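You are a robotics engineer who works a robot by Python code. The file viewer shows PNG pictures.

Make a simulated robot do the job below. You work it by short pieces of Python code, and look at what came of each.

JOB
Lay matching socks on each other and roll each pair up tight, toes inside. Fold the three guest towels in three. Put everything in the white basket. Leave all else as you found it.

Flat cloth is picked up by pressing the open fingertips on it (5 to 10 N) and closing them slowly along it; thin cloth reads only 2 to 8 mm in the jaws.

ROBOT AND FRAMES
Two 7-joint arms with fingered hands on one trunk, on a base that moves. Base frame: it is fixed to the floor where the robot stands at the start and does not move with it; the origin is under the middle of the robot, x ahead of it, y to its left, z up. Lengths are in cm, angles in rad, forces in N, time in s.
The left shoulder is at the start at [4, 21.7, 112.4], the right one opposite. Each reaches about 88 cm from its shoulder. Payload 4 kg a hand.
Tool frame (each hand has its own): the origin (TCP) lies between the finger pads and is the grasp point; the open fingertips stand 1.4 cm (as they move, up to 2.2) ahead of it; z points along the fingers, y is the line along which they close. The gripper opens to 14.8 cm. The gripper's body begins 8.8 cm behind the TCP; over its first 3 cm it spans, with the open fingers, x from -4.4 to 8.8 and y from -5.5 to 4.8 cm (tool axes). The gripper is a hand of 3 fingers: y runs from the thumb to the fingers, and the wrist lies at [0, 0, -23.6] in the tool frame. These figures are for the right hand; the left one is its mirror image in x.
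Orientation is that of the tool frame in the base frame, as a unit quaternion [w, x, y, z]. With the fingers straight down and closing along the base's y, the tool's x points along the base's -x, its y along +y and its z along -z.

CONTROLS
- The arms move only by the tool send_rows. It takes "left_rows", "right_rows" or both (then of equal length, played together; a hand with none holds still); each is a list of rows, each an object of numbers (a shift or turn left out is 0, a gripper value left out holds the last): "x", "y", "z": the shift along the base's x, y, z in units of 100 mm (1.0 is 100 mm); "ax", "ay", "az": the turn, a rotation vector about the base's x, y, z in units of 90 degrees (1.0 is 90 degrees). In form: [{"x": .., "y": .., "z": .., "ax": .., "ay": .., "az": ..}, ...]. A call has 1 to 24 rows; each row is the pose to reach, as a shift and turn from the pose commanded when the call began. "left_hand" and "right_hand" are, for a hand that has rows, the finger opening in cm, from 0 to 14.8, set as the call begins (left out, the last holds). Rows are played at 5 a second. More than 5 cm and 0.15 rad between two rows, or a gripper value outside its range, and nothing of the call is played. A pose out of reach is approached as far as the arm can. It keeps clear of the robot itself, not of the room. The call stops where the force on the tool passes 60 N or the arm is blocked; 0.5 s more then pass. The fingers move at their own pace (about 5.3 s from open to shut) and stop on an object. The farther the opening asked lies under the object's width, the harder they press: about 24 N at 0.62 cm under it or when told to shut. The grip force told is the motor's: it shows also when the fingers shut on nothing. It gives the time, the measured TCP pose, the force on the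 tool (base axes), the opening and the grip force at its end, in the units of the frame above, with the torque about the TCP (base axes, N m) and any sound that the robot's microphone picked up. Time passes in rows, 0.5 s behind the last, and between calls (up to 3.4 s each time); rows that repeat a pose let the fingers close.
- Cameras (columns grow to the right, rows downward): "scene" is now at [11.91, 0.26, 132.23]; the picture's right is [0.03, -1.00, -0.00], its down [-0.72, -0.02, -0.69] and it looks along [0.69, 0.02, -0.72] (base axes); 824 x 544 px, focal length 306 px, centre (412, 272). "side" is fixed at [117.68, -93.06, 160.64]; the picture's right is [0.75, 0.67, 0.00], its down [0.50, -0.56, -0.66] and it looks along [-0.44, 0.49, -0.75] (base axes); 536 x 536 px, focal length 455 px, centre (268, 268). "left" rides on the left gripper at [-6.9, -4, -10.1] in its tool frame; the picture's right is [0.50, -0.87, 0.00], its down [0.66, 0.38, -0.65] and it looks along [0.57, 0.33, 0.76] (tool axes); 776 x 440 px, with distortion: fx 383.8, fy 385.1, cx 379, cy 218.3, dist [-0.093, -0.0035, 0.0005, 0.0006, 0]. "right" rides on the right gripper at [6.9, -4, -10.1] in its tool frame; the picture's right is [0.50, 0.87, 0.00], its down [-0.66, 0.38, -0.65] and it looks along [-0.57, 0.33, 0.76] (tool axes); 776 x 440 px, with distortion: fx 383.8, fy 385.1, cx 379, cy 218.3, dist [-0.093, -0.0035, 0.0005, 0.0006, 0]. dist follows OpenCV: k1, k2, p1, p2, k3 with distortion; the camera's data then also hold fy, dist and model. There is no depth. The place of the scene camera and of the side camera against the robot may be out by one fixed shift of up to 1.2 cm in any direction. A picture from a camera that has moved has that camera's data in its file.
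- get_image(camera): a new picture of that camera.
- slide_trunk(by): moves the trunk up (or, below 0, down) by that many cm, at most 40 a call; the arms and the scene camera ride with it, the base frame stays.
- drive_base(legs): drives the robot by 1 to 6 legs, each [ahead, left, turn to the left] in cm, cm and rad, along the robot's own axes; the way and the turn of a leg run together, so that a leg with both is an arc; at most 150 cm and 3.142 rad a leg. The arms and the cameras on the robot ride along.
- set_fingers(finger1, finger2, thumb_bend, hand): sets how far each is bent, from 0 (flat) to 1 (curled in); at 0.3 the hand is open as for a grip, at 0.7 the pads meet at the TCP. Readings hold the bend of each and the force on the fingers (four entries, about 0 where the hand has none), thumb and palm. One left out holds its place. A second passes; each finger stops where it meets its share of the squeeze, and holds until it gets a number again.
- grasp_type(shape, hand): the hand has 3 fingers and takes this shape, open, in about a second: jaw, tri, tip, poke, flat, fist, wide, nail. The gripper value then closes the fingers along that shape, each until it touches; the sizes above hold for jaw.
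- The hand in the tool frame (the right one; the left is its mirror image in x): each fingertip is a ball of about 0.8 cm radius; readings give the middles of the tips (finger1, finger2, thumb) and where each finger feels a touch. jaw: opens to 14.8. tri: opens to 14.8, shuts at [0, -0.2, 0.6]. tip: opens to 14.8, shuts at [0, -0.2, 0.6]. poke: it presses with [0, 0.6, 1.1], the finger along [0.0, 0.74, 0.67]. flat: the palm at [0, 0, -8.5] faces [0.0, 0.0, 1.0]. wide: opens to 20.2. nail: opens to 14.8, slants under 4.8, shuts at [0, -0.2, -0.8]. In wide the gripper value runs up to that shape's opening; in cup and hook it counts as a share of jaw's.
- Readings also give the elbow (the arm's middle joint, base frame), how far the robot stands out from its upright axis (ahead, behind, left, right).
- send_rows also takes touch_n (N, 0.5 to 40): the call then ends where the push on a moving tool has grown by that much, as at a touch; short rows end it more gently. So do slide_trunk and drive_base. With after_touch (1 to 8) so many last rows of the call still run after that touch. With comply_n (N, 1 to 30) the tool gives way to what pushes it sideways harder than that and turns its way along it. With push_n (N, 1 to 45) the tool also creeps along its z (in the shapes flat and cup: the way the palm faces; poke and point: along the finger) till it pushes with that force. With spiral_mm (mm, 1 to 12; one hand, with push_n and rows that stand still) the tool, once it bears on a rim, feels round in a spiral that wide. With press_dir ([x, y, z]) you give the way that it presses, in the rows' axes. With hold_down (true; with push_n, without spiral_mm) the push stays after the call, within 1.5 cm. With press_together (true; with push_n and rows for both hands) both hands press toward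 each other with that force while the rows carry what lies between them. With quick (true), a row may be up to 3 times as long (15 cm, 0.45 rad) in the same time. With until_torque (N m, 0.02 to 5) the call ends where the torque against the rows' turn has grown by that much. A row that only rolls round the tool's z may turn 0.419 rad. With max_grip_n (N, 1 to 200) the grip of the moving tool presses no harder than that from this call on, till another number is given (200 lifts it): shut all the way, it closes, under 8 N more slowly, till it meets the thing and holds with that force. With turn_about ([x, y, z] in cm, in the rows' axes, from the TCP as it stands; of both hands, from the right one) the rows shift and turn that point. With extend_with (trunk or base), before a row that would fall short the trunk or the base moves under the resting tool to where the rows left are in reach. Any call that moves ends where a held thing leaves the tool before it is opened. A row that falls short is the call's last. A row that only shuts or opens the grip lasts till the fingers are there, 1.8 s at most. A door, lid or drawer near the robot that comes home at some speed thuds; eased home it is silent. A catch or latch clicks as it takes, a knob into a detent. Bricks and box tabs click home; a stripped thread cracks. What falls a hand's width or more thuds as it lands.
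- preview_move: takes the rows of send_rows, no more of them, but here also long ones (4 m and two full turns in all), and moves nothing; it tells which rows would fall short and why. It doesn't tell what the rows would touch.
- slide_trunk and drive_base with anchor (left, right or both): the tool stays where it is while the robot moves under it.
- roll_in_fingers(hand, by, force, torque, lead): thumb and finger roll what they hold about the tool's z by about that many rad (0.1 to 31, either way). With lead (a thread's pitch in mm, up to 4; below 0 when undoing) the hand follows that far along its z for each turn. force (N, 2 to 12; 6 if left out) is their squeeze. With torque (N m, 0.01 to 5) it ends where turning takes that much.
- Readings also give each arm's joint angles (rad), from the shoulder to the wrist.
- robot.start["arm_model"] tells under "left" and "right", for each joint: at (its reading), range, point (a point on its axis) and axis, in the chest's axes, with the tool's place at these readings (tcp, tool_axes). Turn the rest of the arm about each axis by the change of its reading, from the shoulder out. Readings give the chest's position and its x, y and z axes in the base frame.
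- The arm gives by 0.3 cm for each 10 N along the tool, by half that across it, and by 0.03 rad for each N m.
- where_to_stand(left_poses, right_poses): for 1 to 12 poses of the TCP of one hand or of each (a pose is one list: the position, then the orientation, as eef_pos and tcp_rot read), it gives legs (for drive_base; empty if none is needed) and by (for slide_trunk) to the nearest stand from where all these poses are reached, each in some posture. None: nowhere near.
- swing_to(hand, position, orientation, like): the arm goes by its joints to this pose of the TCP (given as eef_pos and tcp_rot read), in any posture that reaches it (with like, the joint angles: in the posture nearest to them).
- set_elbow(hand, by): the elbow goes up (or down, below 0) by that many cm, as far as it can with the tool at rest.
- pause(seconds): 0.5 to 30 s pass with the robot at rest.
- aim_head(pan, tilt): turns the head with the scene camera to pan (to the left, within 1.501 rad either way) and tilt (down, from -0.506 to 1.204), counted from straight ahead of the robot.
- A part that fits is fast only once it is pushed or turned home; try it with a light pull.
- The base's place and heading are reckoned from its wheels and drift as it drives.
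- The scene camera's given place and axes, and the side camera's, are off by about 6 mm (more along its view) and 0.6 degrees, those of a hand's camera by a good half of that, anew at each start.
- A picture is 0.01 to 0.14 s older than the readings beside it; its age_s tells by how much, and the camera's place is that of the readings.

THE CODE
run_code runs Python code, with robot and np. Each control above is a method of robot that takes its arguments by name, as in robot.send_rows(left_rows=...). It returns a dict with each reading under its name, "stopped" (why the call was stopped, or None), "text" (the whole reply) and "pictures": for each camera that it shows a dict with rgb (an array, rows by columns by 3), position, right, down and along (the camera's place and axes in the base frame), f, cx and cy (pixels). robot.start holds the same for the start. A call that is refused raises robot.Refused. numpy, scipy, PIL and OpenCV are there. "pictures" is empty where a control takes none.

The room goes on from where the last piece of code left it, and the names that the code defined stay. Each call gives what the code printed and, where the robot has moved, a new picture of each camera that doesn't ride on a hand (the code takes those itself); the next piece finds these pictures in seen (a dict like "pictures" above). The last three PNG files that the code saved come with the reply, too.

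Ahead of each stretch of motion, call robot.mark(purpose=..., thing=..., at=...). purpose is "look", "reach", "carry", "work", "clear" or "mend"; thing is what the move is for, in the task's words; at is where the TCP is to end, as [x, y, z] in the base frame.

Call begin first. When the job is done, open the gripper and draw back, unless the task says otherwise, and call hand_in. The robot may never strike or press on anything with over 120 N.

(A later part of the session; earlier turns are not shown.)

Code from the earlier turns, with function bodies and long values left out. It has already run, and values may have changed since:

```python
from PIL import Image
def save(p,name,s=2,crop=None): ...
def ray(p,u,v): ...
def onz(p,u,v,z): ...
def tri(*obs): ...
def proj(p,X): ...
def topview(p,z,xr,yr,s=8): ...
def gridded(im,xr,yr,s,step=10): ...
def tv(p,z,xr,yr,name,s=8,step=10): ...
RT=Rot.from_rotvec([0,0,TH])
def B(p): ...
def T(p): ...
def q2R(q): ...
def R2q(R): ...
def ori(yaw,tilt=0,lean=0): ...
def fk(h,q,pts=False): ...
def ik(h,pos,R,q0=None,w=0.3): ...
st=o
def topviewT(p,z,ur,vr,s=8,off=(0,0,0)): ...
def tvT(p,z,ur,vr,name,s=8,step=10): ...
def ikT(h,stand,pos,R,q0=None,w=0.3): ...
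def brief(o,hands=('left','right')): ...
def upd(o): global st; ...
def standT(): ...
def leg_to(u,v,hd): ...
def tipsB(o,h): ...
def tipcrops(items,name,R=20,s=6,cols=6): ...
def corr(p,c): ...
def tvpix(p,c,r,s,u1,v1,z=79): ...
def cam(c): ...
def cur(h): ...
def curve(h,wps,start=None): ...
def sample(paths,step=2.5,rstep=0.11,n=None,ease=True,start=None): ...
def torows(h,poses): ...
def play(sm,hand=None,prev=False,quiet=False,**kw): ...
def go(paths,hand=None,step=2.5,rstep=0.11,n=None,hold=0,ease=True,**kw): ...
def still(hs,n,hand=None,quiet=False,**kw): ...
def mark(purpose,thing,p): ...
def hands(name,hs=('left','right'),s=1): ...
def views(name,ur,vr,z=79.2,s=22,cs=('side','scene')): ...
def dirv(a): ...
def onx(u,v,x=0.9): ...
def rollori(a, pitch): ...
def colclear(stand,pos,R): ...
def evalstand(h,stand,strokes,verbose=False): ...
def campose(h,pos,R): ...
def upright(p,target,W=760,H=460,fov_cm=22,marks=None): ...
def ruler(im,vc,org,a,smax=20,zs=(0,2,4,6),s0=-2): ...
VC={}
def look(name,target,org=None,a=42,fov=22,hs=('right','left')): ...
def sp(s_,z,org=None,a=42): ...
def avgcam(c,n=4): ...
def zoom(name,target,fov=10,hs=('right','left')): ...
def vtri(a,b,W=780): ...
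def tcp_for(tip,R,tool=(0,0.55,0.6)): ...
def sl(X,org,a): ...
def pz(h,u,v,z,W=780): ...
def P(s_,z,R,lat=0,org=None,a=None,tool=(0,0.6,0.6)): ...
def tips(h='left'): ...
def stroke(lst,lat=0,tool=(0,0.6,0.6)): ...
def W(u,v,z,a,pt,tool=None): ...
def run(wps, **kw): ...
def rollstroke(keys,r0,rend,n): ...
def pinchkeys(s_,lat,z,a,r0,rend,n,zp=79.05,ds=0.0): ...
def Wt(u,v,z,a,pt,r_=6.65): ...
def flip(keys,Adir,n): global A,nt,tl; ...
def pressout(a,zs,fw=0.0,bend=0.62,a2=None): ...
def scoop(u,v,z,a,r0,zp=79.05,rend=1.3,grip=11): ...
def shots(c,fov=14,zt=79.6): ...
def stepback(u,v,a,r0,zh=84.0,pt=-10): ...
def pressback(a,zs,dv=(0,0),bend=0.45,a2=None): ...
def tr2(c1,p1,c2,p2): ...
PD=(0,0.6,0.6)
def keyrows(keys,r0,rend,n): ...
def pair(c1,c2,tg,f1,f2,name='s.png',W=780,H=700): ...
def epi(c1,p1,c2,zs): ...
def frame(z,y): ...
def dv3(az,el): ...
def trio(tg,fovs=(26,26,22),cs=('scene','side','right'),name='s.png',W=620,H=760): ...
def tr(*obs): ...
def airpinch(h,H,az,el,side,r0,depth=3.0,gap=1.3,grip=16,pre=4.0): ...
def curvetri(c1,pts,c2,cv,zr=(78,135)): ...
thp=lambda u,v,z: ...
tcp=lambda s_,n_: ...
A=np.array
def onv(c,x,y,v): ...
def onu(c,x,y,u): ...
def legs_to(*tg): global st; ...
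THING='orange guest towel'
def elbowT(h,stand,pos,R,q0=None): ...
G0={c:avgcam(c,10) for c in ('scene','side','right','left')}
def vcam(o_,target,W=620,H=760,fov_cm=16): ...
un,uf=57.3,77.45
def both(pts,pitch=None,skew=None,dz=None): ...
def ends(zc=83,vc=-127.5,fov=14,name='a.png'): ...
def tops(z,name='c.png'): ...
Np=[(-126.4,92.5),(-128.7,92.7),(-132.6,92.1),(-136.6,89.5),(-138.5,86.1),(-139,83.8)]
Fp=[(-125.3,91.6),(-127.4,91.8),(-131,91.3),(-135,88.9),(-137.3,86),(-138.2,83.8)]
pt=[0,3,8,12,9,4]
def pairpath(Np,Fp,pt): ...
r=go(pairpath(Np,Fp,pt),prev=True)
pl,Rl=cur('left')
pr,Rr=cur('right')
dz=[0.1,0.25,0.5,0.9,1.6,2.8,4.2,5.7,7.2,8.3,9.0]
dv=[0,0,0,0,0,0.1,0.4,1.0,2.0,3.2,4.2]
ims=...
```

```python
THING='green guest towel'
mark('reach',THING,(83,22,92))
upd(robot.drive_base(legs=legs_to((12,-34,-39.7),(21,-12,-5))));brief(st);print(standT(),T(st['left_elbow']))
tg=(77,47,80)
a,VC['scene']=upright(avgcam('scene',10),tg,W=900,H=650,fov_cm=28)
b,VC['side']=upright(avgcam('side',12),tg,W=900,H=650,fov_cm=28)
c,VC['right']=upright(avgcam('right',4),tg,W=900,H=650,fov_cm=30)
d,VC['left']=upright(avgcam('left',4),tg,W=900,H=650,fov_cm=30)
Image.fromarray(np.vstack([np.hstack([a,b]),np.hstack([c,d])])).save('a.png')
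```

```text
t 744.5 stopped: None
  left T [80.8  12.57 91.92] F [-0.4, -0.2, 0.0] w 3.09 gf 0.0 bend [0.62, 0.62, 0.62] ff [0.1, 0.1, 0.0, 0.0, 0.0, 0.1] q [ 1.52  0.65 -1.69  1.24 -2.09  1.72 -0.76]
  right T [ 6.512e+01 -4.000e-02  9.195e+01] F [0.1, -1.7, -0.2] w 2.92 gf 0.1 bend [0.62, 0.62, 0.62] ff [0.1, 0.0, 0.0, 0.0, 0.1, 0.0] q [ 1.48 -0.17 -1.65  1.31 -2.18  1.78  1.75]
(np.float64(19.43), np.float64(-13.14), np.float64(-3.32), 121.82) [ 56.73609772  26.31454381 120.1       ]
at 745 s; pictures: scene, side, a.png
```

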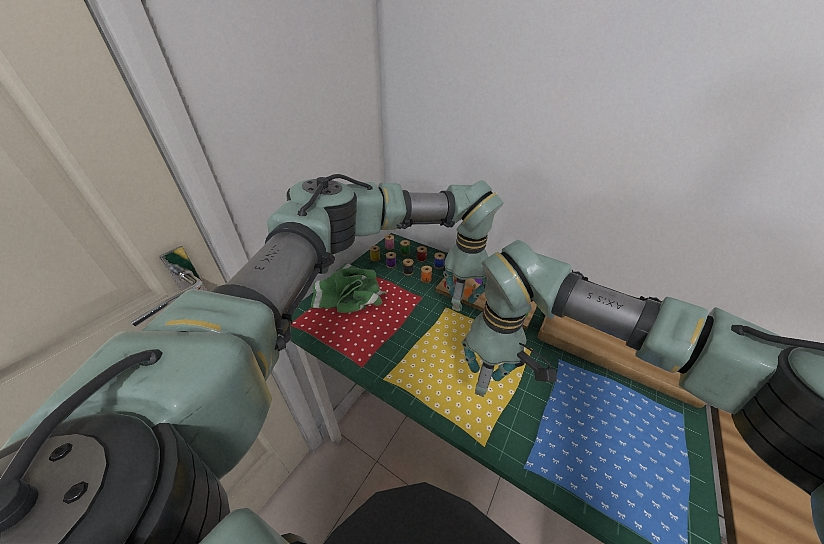

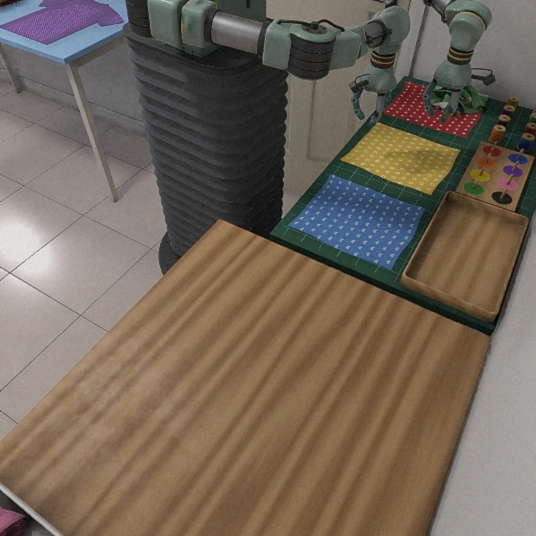

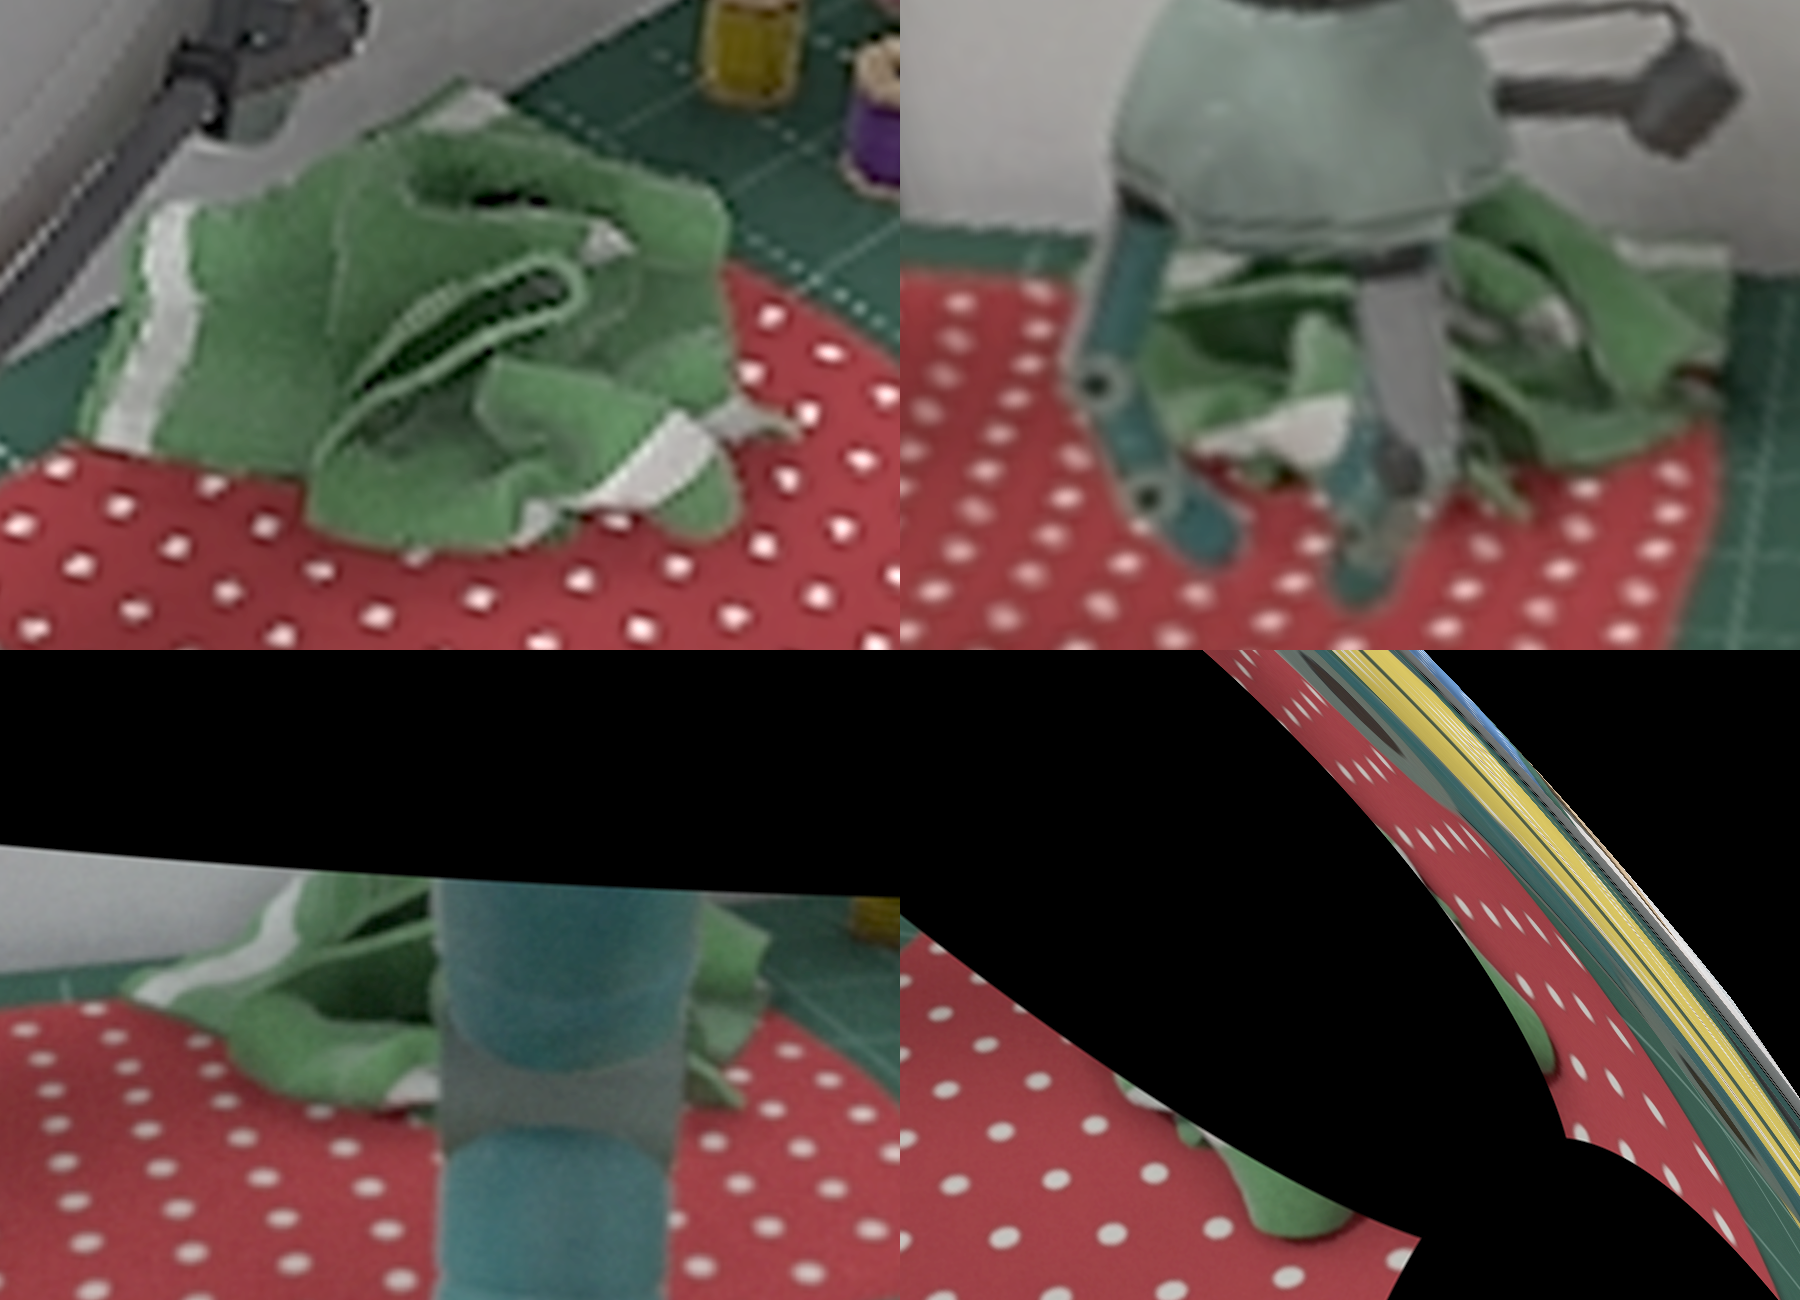

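```python
Lw=[(A([80,21,92]),ori(85,3,250)),(A([79,29,90.5]),ori(35,8,250))]
r=go({'left':Lw},prev=True)
if 'every row is in reach' in r['text']:
    mark('reach',THING,(79.5,37,81))
    go({'left':Lw},step=2.2,rstep=0.13);print(T(st['left_elbow']))
    tg=(79,39,80)
    a,VC['scene']=upright(avgcam('scene',10),tg,W=900,H=650,fov_cm=20)
    b,VC['side']=upright(avgcam('side',12),tg,W=900,H=650,fov_cm=20)
    c,VC['right']=upright(avgcam('right',4),tg,W=900,H=650,fov_cm=20)
    d,VC['left']=upright(avgcam('left',4),tg,W=900,H=650,fov_cm=20)
    Image.fromarray(np.vstack([np.hstack([a,b]),np.hstack([c,d])])).save('a.png')
    save(avgcam('left'),'b.png',2)
```

```text
17 rows; every row is in reach
left fingertips at the last pose, as now bent (base frame): [[74.7, 42.3, 89.9], [71.8, 45.0, 90.2], [70.8, 41.1, 89.7]]
t 748.1 stopped: None
  left T [79.02 28.85 90.51] F [-0.4, -0.6, 0.6] w 3.09 gf 0.1 bend [0.62, 0.62, 0.62] ff [0.1, 0.0, 0.0, 0.1, 0.1, 0.1] q [ 1.62  0.88 -1.94  1.26 -2.02  1.52 -2.52]
[ 51.65137379  33.45916295 122.2       ]
at 748 s; pictures: scene, side, a.png, b.png
```

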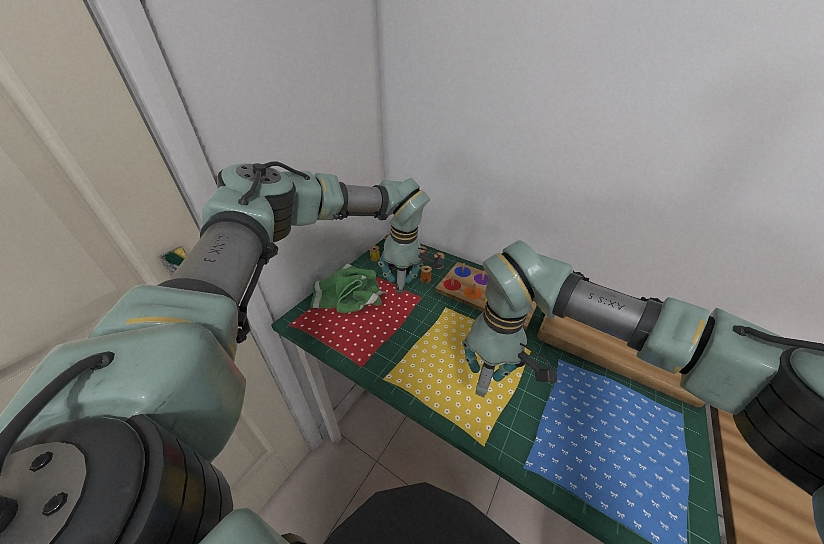

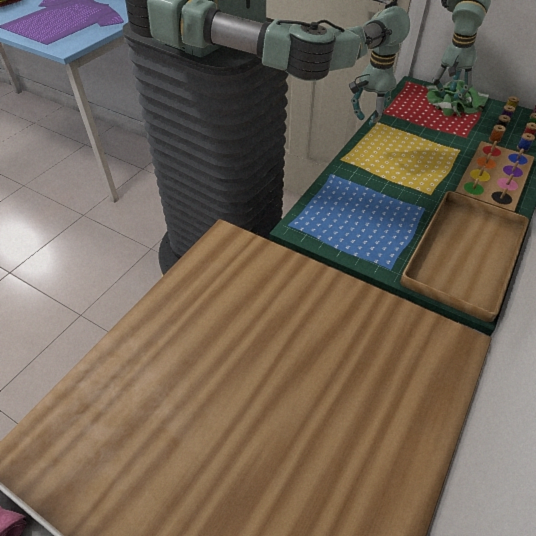

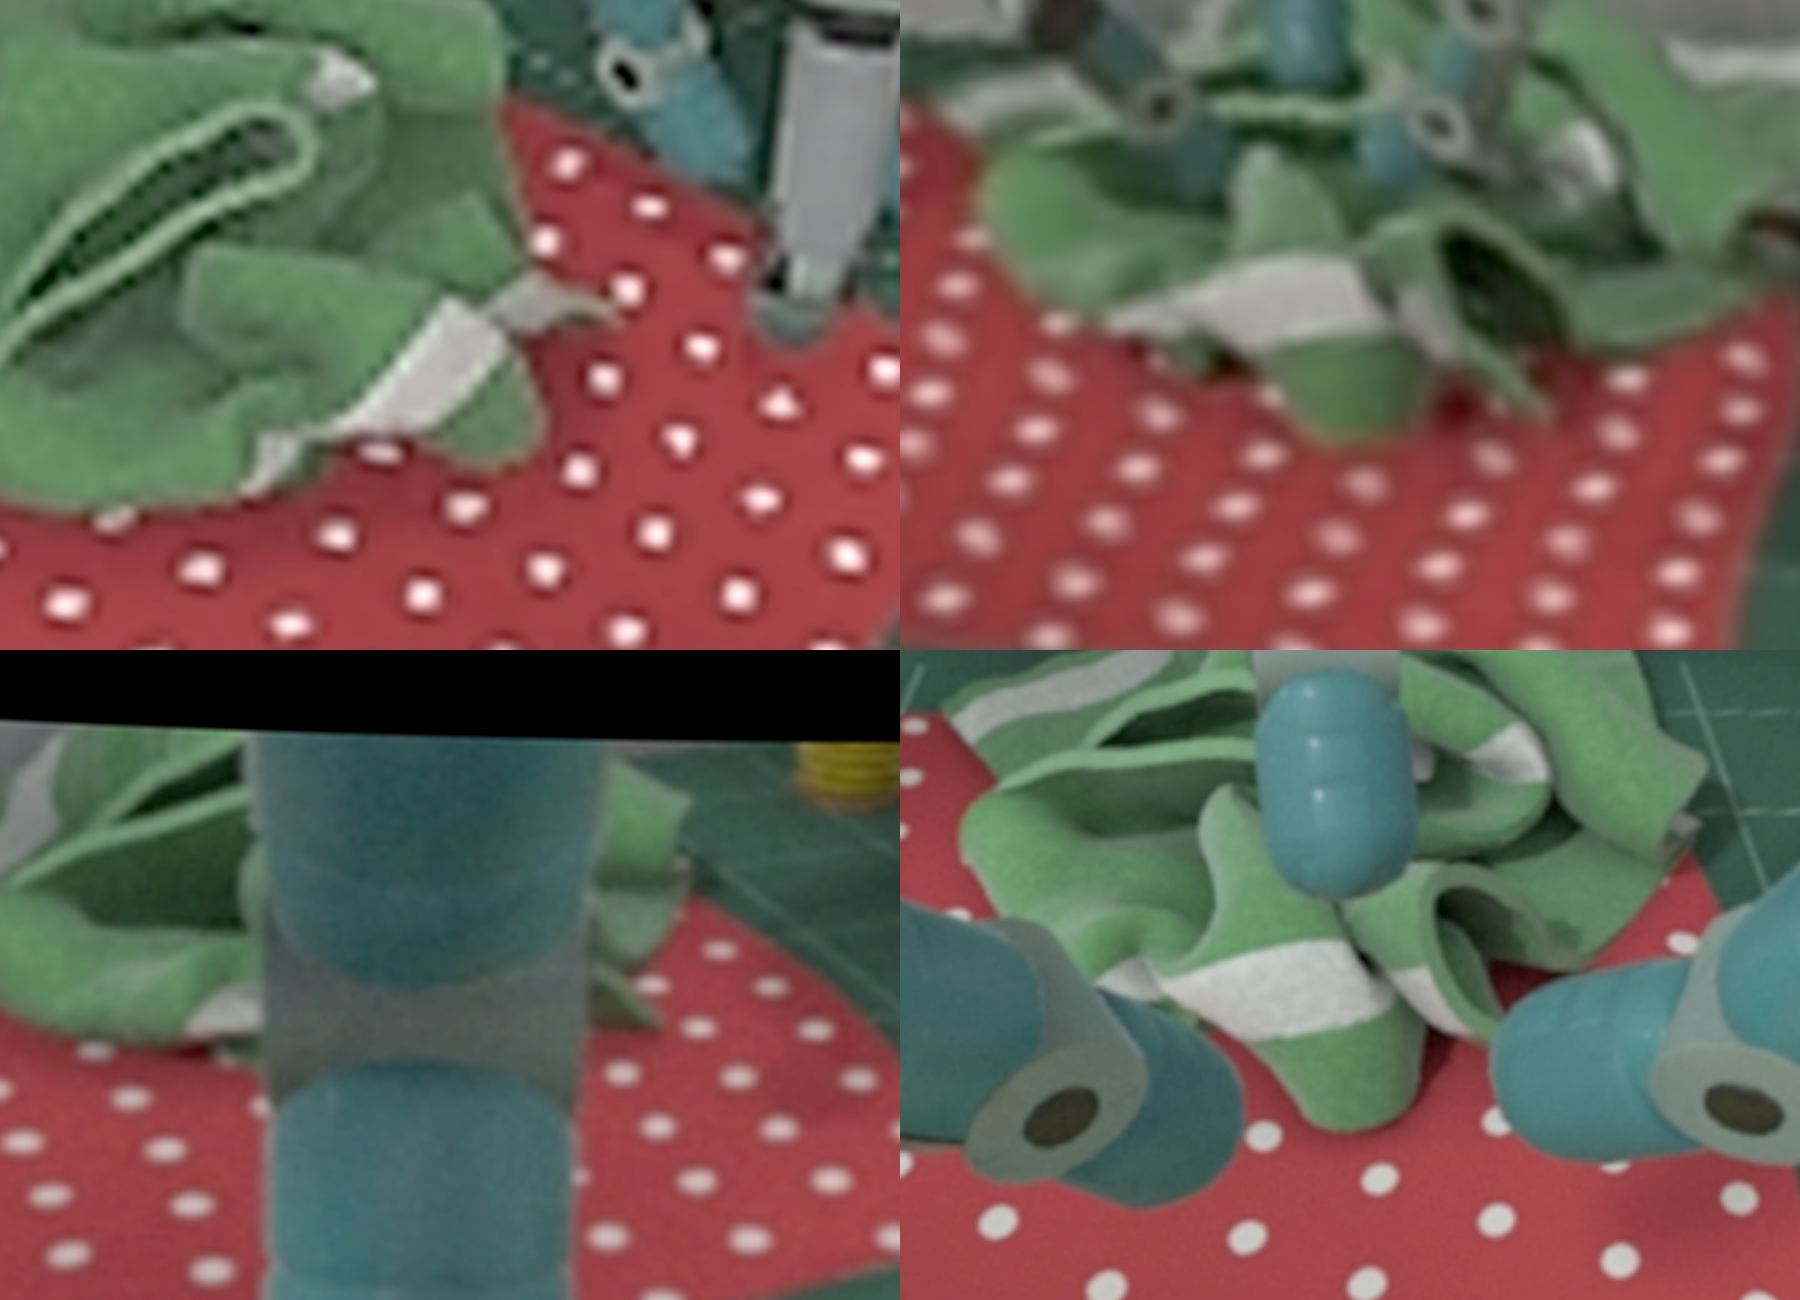

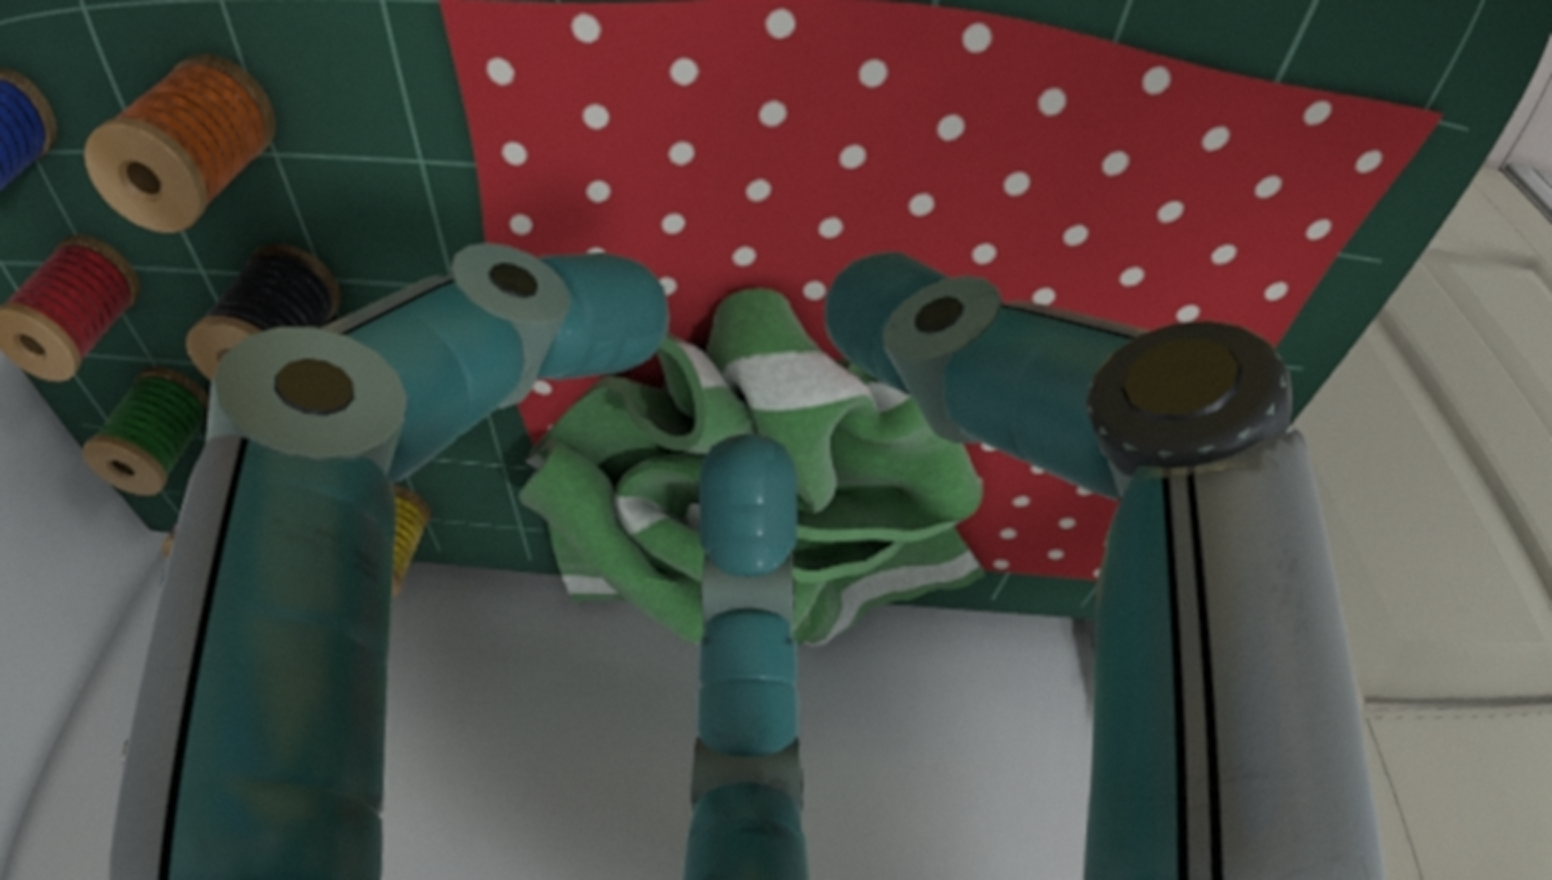

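```python
tg=(83,38,80)
a,VC['scene']=upright(avgcam('scene',14),tg,W=620,H=760,fov_cm=12)
b,VC['side']=upright(avgcam('side',14),tg,W=620,H=760,fov_cm=12)
d,VC['left']=upright(avgcam('left',6),tg,W=620,H=760,fov_cm=12)
Image.fromarray(np.hstack([a,b,d])).save('a.png')
VC['l0']=dict(VC['left'])
sc=avgcam('scene',6);sd=avgcam('side',6);lf=avgcam('left')
Image.fromarray(np.hstack([tvT(c,78.2,(70,92),(24,46),None,28,2) for c in (sc,sd,lf)])).save('c.png')
```

```text
at 748 s; pictures: a.png, c.png
```

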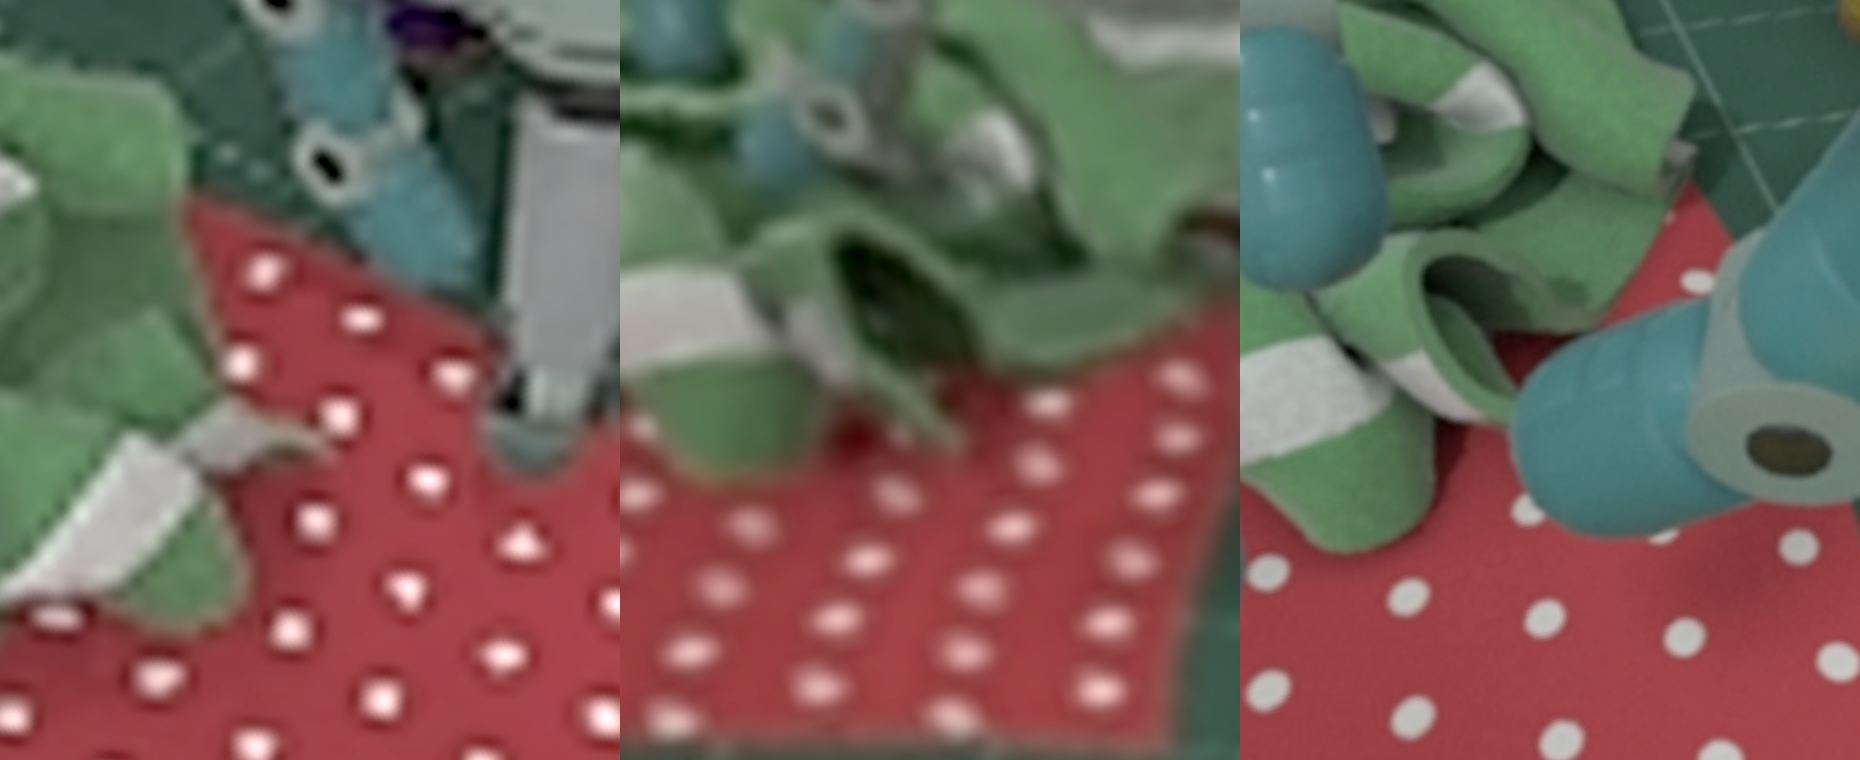

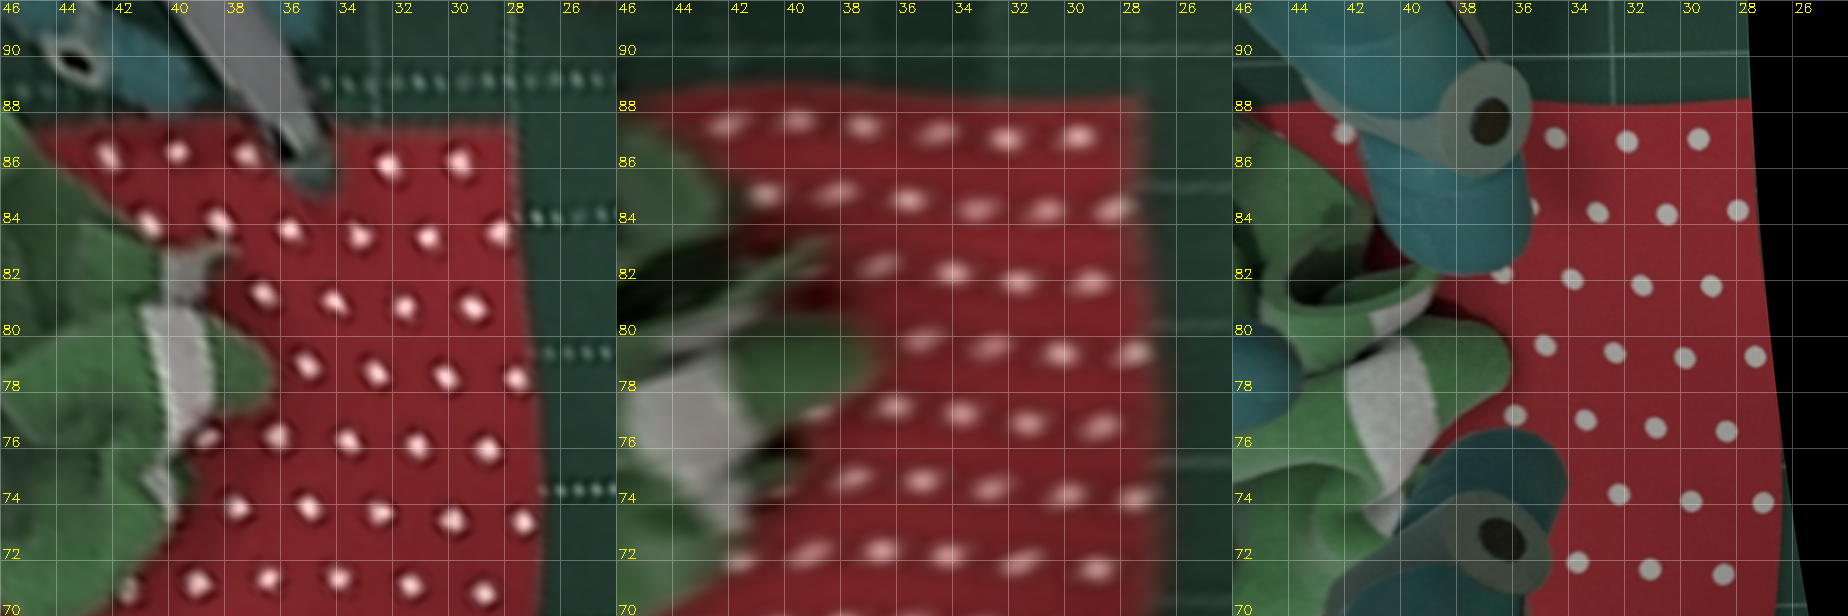

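```python
VC['scene']['position']=VC['scene']['position']+RT.apply([0.75,-0.25,0]);VC['side']['position']=VC['side']['position']+RT.apply([-0.15,0,0])
print('top',tr(('scene',163,315),('side',235,208),('left',210,238)))
print('stripe upper',tr(('scene',232,402),('left',182,352)))
print('stripe lower',tr(('scene',275,425),('left',238,417)))
print('corner',tr(('scene',335,452),('side',340,445)))
print('ridge inner',tr(('scene',45,375),('left',75,292)),tr(('scene',90,350),('side',140,238),('left',135,243)))
print('far foot',tr(('side',355,365),('left',320,325)))
print('lobe stripe top',tr(('scene',132,435),('side',110,268),('left',92,338)),tr(('scene',200,478),('side',165,340),('left',150,400)))
print('lobe tip',tr(('scene',215,622),('side',135,482),('left',110,550)))
print('edge',curvetri('left',[(265,410),(215,375),(180,320),(178,270),(210,238),(255,248),(290,278),(320,315)],'side',[(340,445),(270,385),(225,340),(200,290),(205,230),(235,208),(285,240),(335,290),(358,350)],(78,86)))
```

```text
top (array([81.25, 39.22, 82.84]), array([0.23, 0.17, 0.14]))
stripe upper (array([80.5 , 36.91, 82.29]), array([0.06, 0.06]))
stripe lower (array([81.39, 36.53, 81.08]), array([0.12, 0.12]))
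corner (array([83.46, 36.87, 79.06]), array([0.17, 0.17]))
ridge inner (array([78.9 , 40.  , 81.73]), array([0.34, 0.34])) (array([79.72, 39.72, 82.3 ]), array([0.07, 0.44, 0.38]))
far foot (array([83.58, 40.02, 79.37]), array([0.08, 0.08]))
lobe stripe top (array([78.94, 37.95, 82.06]), array([0.16, 0.17, 0.08])) (array([79.92, 37.24, 80.87]), array([0.29, 0.29, 0.07]))
lobe tip (array([79.12, 36.17, 78.25]), array([0.22, 0.57, 0.4 ]))
edge [([81.8, 36.3, 81.2], 0.3), ([80.9, 35.7, 83.0], 5.5), ([80.8, 40.9, 79.3], 0.0), ([80.7, 38.8, 82.6], 0.3), ([81.3, 38.8, 83.2], 0.3), ([82.3, 40.0, 81.8], 0.1), ([82.6, 38.0, 82.7], 0.0), ([83.5, 39.5, 80.2], 0.1)]
at 748 s; pictures: none, as the robot has not moved
```

```python
Rg=ori(76,13,205)
pd=A([81.25,41.0,82.0]);t0=tcp_for(pd,Rg,PD);print(t0,t0+Rg.apply([0,-4.6,0.6]))
Lw=[(A([79.6,35,89.5]),ori(58,11,225)),(t0+[-0.8,-0.5,4.6],Rg)]
r=go({'left':Lw+[(t0,Rg)]},prev=True)
if 'every row is in reach' in r['text']:
    mark('reach',THING,t0)
    go({'left':Lw},step=1.8,rstep=0.12)
    upd(robot.set_fingers(hand='left',finger1=0.68,finger2=0.68,thumb_bend=0.495))
    print(T(st['left_elbow']),T(tipsB(st,'left')).round(2))
    tg=(81,39,81)
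    a,VC['scene']=upright(avgcam('scene',10),tg,W=620,H=760,fov_cm=14)
    b,VC['side']=upright(avgcam('side',10),tg,W=620,H=760,fov_cm=14)
    d,VC['left']=upright(avgcam('left',6),tg,W=620,H=760,fov_cm=12)
    Image.fromarray(np.hstack([a,b,d])).save('a.png')
```

```text
[80.99129287 40.36487147 82.49968227] [80.06802098 35.98990852 81.26385532]
11 rows; every row is in reach
left fingertips at the last pose, as now bent (base frame): [[74.4, 55.5, 82.5], [70.5, 55.7, 81.8], [72.3, 52.1, 81.6]]
t 750.8 stopped: None
  left T [80.19 39.86 87.08] F [-0.6, -0.3, 0.6] w 3.09 gf 0.1 bend [0.62, 0.62, 0.62] ff [0.0, 0.0, 0.1, 0.0, 0.0, 0.0] q [ 1.44  1.01 -1.77  1.04 -1.96  1.26 -2.03]
[ 48.15491779  36.54700935 118.5       ] [[81.36 40.28 86.86]
 [79.5  40.7  86.44]
 [79.25 35.47 85.84]]
at 752 s; pictures: scene, side, a.png
```

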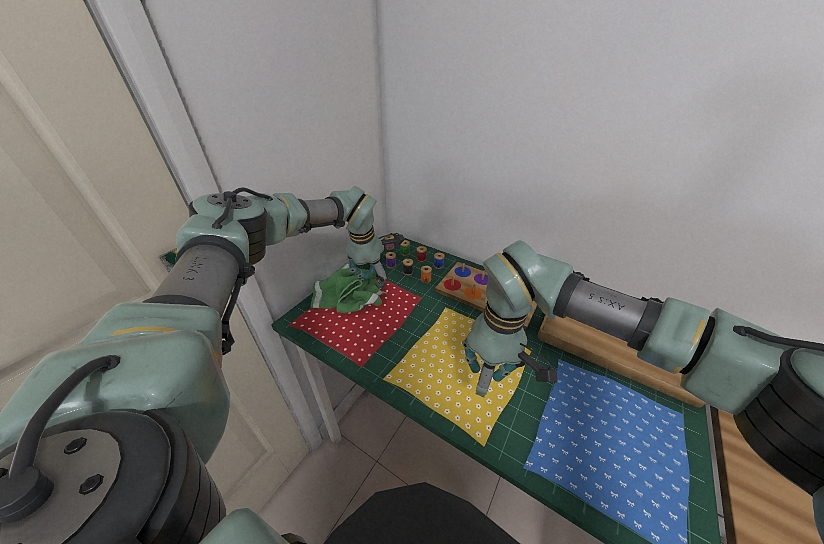

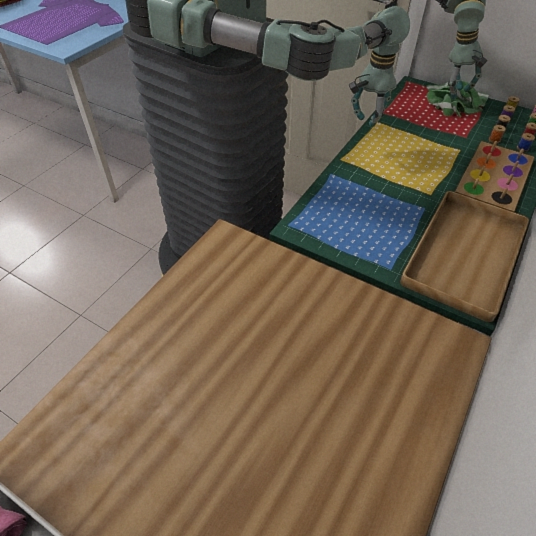

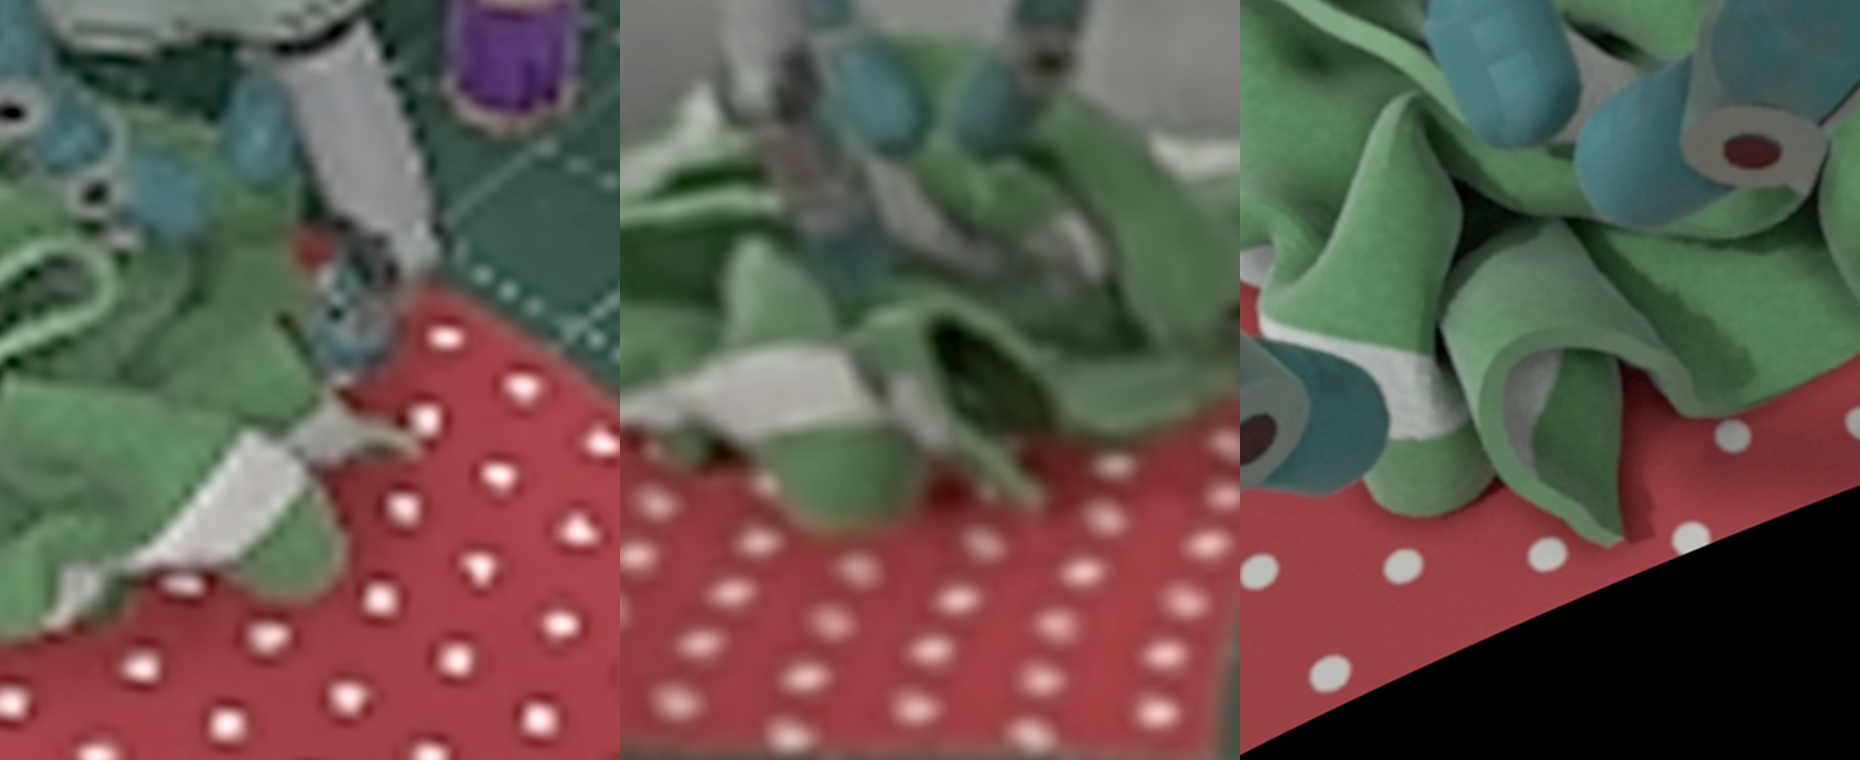

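```python
e1=[(372,540),(320,505),(265,455),(248,400),(265,358),(305,335),(360,340),(410,360),(455,412)]
print(curvetri('left',e1,'l0',[(330,440),(275,412),(238,395),(200,355),(180,310),(180,270),(210,242),(255,250),(290,278),(320,315),(350,330)],(78,86)))
print('lobe stripe',tr(('left',188,352),('l0',92,338)),tr(('left',222,432),('l0',152,398)))
print('peak',[T(onz(VC['left'],170,95,z)).round(1) for z in (82,83,84)])
print('root',[T(onz(VC['left'],322,222,z)).round(1) for z in (80,81,82)],[T(onz(VC['left'],205,310,z)).round(1) for z in (80,81,82)])
print('next fold',[T(onz(VC['left'],330,212,z)).round(1) for z in (80,81,82)])
```

```text
[([83.4, 36.4, 82.8], 3.3), ([82.5, 36.3, 84.0], 0.6), ([81.0, 37.1, 81.7], 0.2), ([80.6, 37.5, 83.3], 0.2), ([80.5, 38.3, 83.1], 14.1), ([80.7, 39.4, 82.1], 5.6), ([81.1, 41.4, 78.1], 0.3), ([82.6, 40.1, 81.3], 0.5), ([83.8, 40.2, 79.4], 0.3)]
lobe stripe (array([78.94, 38.18, 81.83]), array([0.08, 0.08])) (array([79.92, 37.36, 80.84]), array([0.01, 0.01]))
peak [array([75.8, 43. , 82. ]), array([76.3, 42.4, 83. ]), array([76.8, 41.8, 84. ])]
root [array([79.4, 42.8, 80. ]), array([79.7, 42.2, 81. ]), array([79.9, 41.7, 82. ])] [array([78.2, 39.8, 80. ]), array([78.5, 39.4, 81. ]), array([78.8, 39.1, 82. ])]
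next fold [array([79.5, 43.1, 80. ]), array([79.7, 42.5, 81. ]), array([80., 42., 82.])]
at 752 s; pictures: none, as the robot has not moved
```

```python
Rg=ori(68,12,185)
d_=A([np.cos(np.radians(248)),np.sin(np.radians(248)),0])
pd=A([81.3,41.2,82.1]);t0=tcp_for(pd,Rg,PD)
mark('reach',THING,t0)
go({'left':[(t0+[-0.1,0,2.2],Rg),(t0,Rg)]},step=0.9)
print(T(tipsB(st,'left')).round(2))
d,VC['left']=upright(avgcam('left',4),tg,W=620,H=760,fov_cm=12)
mark('work',THING,t0+1.2*d_)
play({'left':[(t0+d_*1.2*min(1,(k+1)/10),Rg) for k in range(14)]},hand={'left':0},max_grip_n=16)
print(T(tipsB(st,'left')).round(2))
e,VC['left']=upright(avgcam('left',4),tg,W=620,H=760,fov_cm=12)
b,VC['side']=upright(avgcam('side',10),tg,W=620,H=760,fov_cm=14)
Image.fromarray(np.hstack([d,e,b])).save('a.png')
```

```text
t 754.0 stopped: None
  left T [81.02 40.59 82.62] F [0.0, -0.1, 0.6] w 3.84 gf 0.0 bend [0.68, 0.68, 0.49] ff [0.0, 0.0, 0.0, 0.0, 0.0, 0.1] q [ 1.31  0.93 -1.7   0.79 -1.77  1.18 -2.38]
[[82.23 40.81 82.3 ]
 [80.45 41.48 81.86]
 [79.46 36.22 81.62]]
t 756.8 stopped: None
  left T [80.43 39.59 82.66] F [-0.2, 0.7, 0.1] w 0.1 gf 16.8 bend [0.7, 0.7, 0.65] ff [0.0, 0.1, 0.0, 0.0, 0.0, 0.1] q [ 1.32  0.96 -1.71  0.89 -1.8   1.17 -2.29]
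[[81.17 39.48 82.05]
 [80.31 39.94 81.81]
 [79.9  38.05 81.91]]
at 757 s; pictures: scene, side, a.png
```

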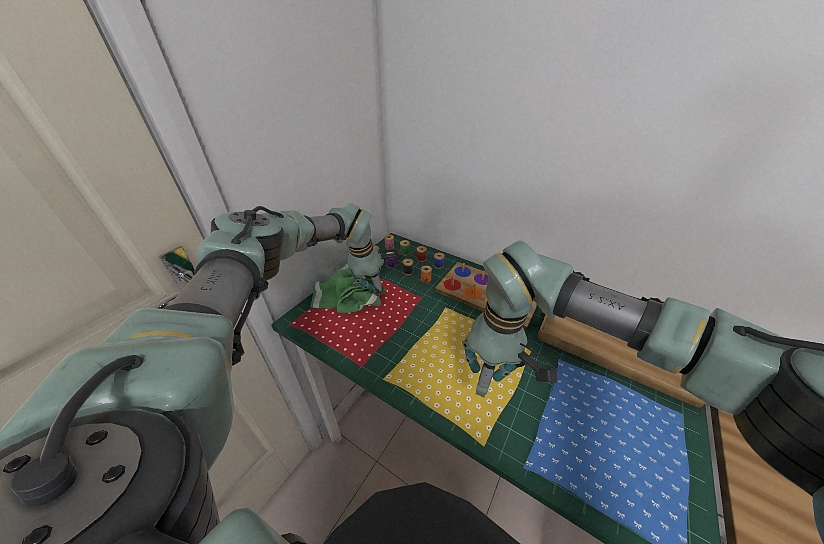

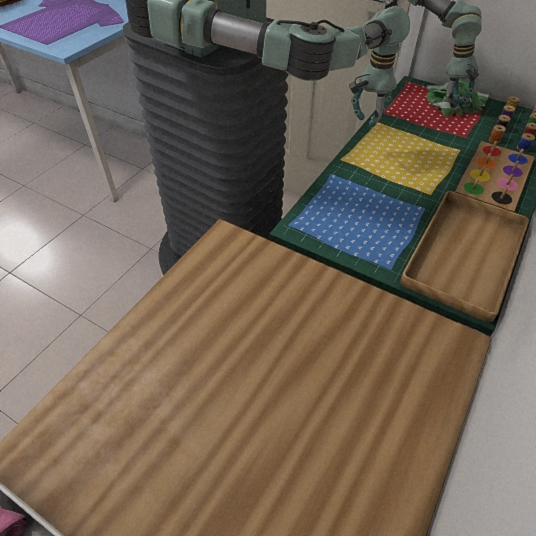

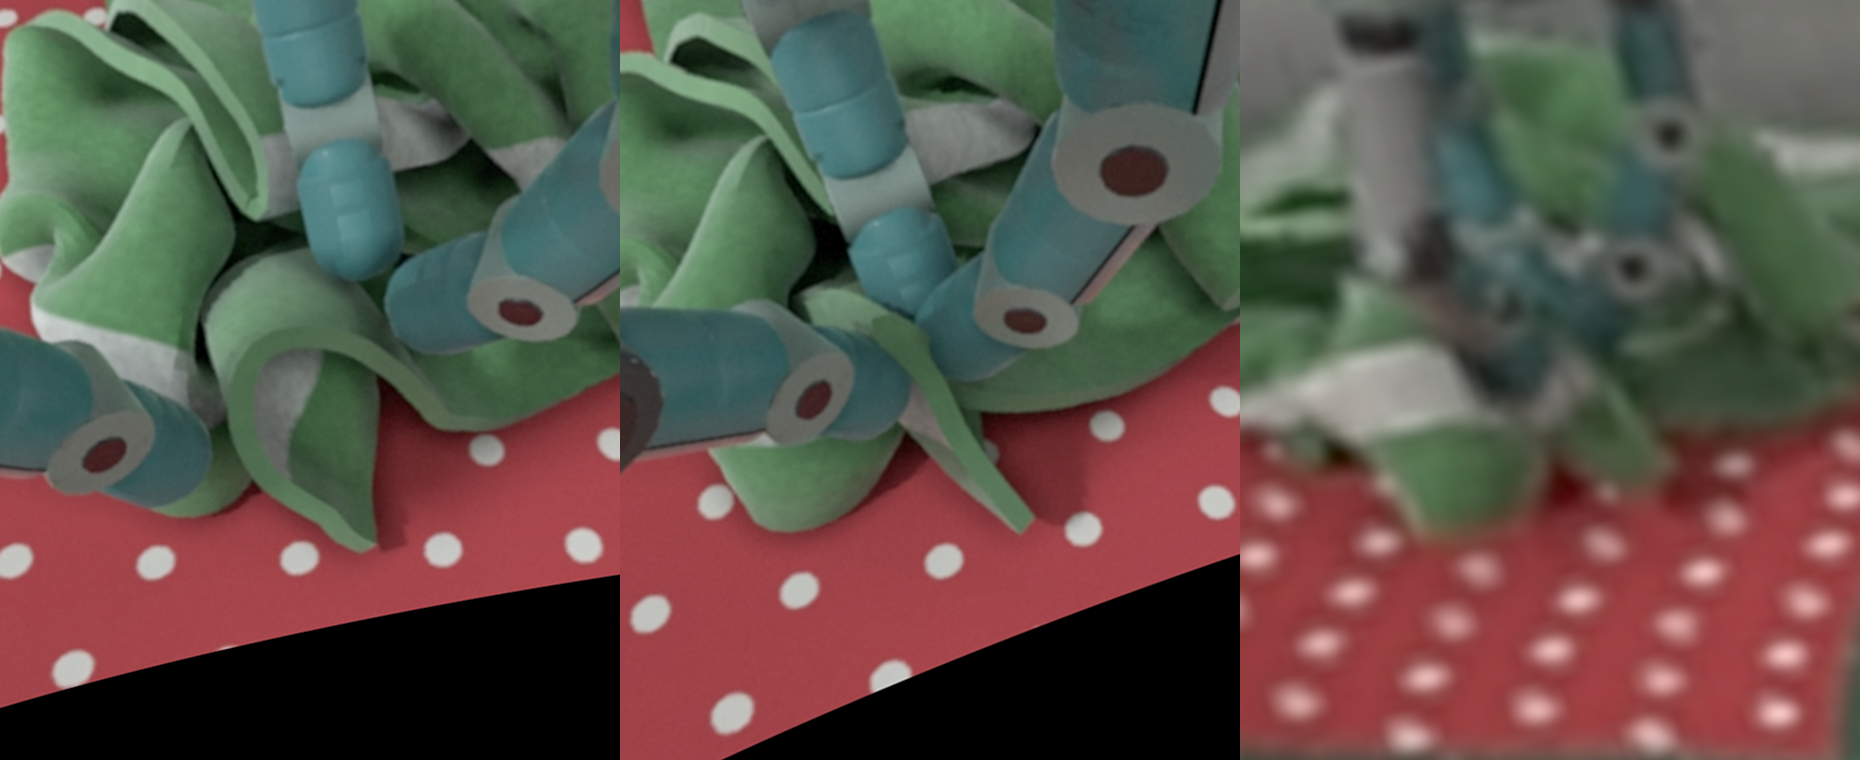

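```python
mark('carry',THING,(79.5,41.5,92))
go({'left':[(A([80.3,39.9,86]),Rg),(A([79.5,41.5,92]),ori(72,13,195))]},step=1.1)
trio((80,42,85),(26,26,22),cs=('scene','side','left'))
```

```text
t 759.5 stopped: None
  left T [79.47 41.39 91.99] F [-0.4, 0.0, -0.1] w 0.1 gf 16.0 bend [0.7, 0.7, 0.65] ff [0.0, 0.1, 0.0, 0.0, 0.0, 0.0] q [ 1.53  1.08 -1.76  1.07 -1.94  1.36 -2.2 ]
at 760 s; pictures: scene, side, s.png
```

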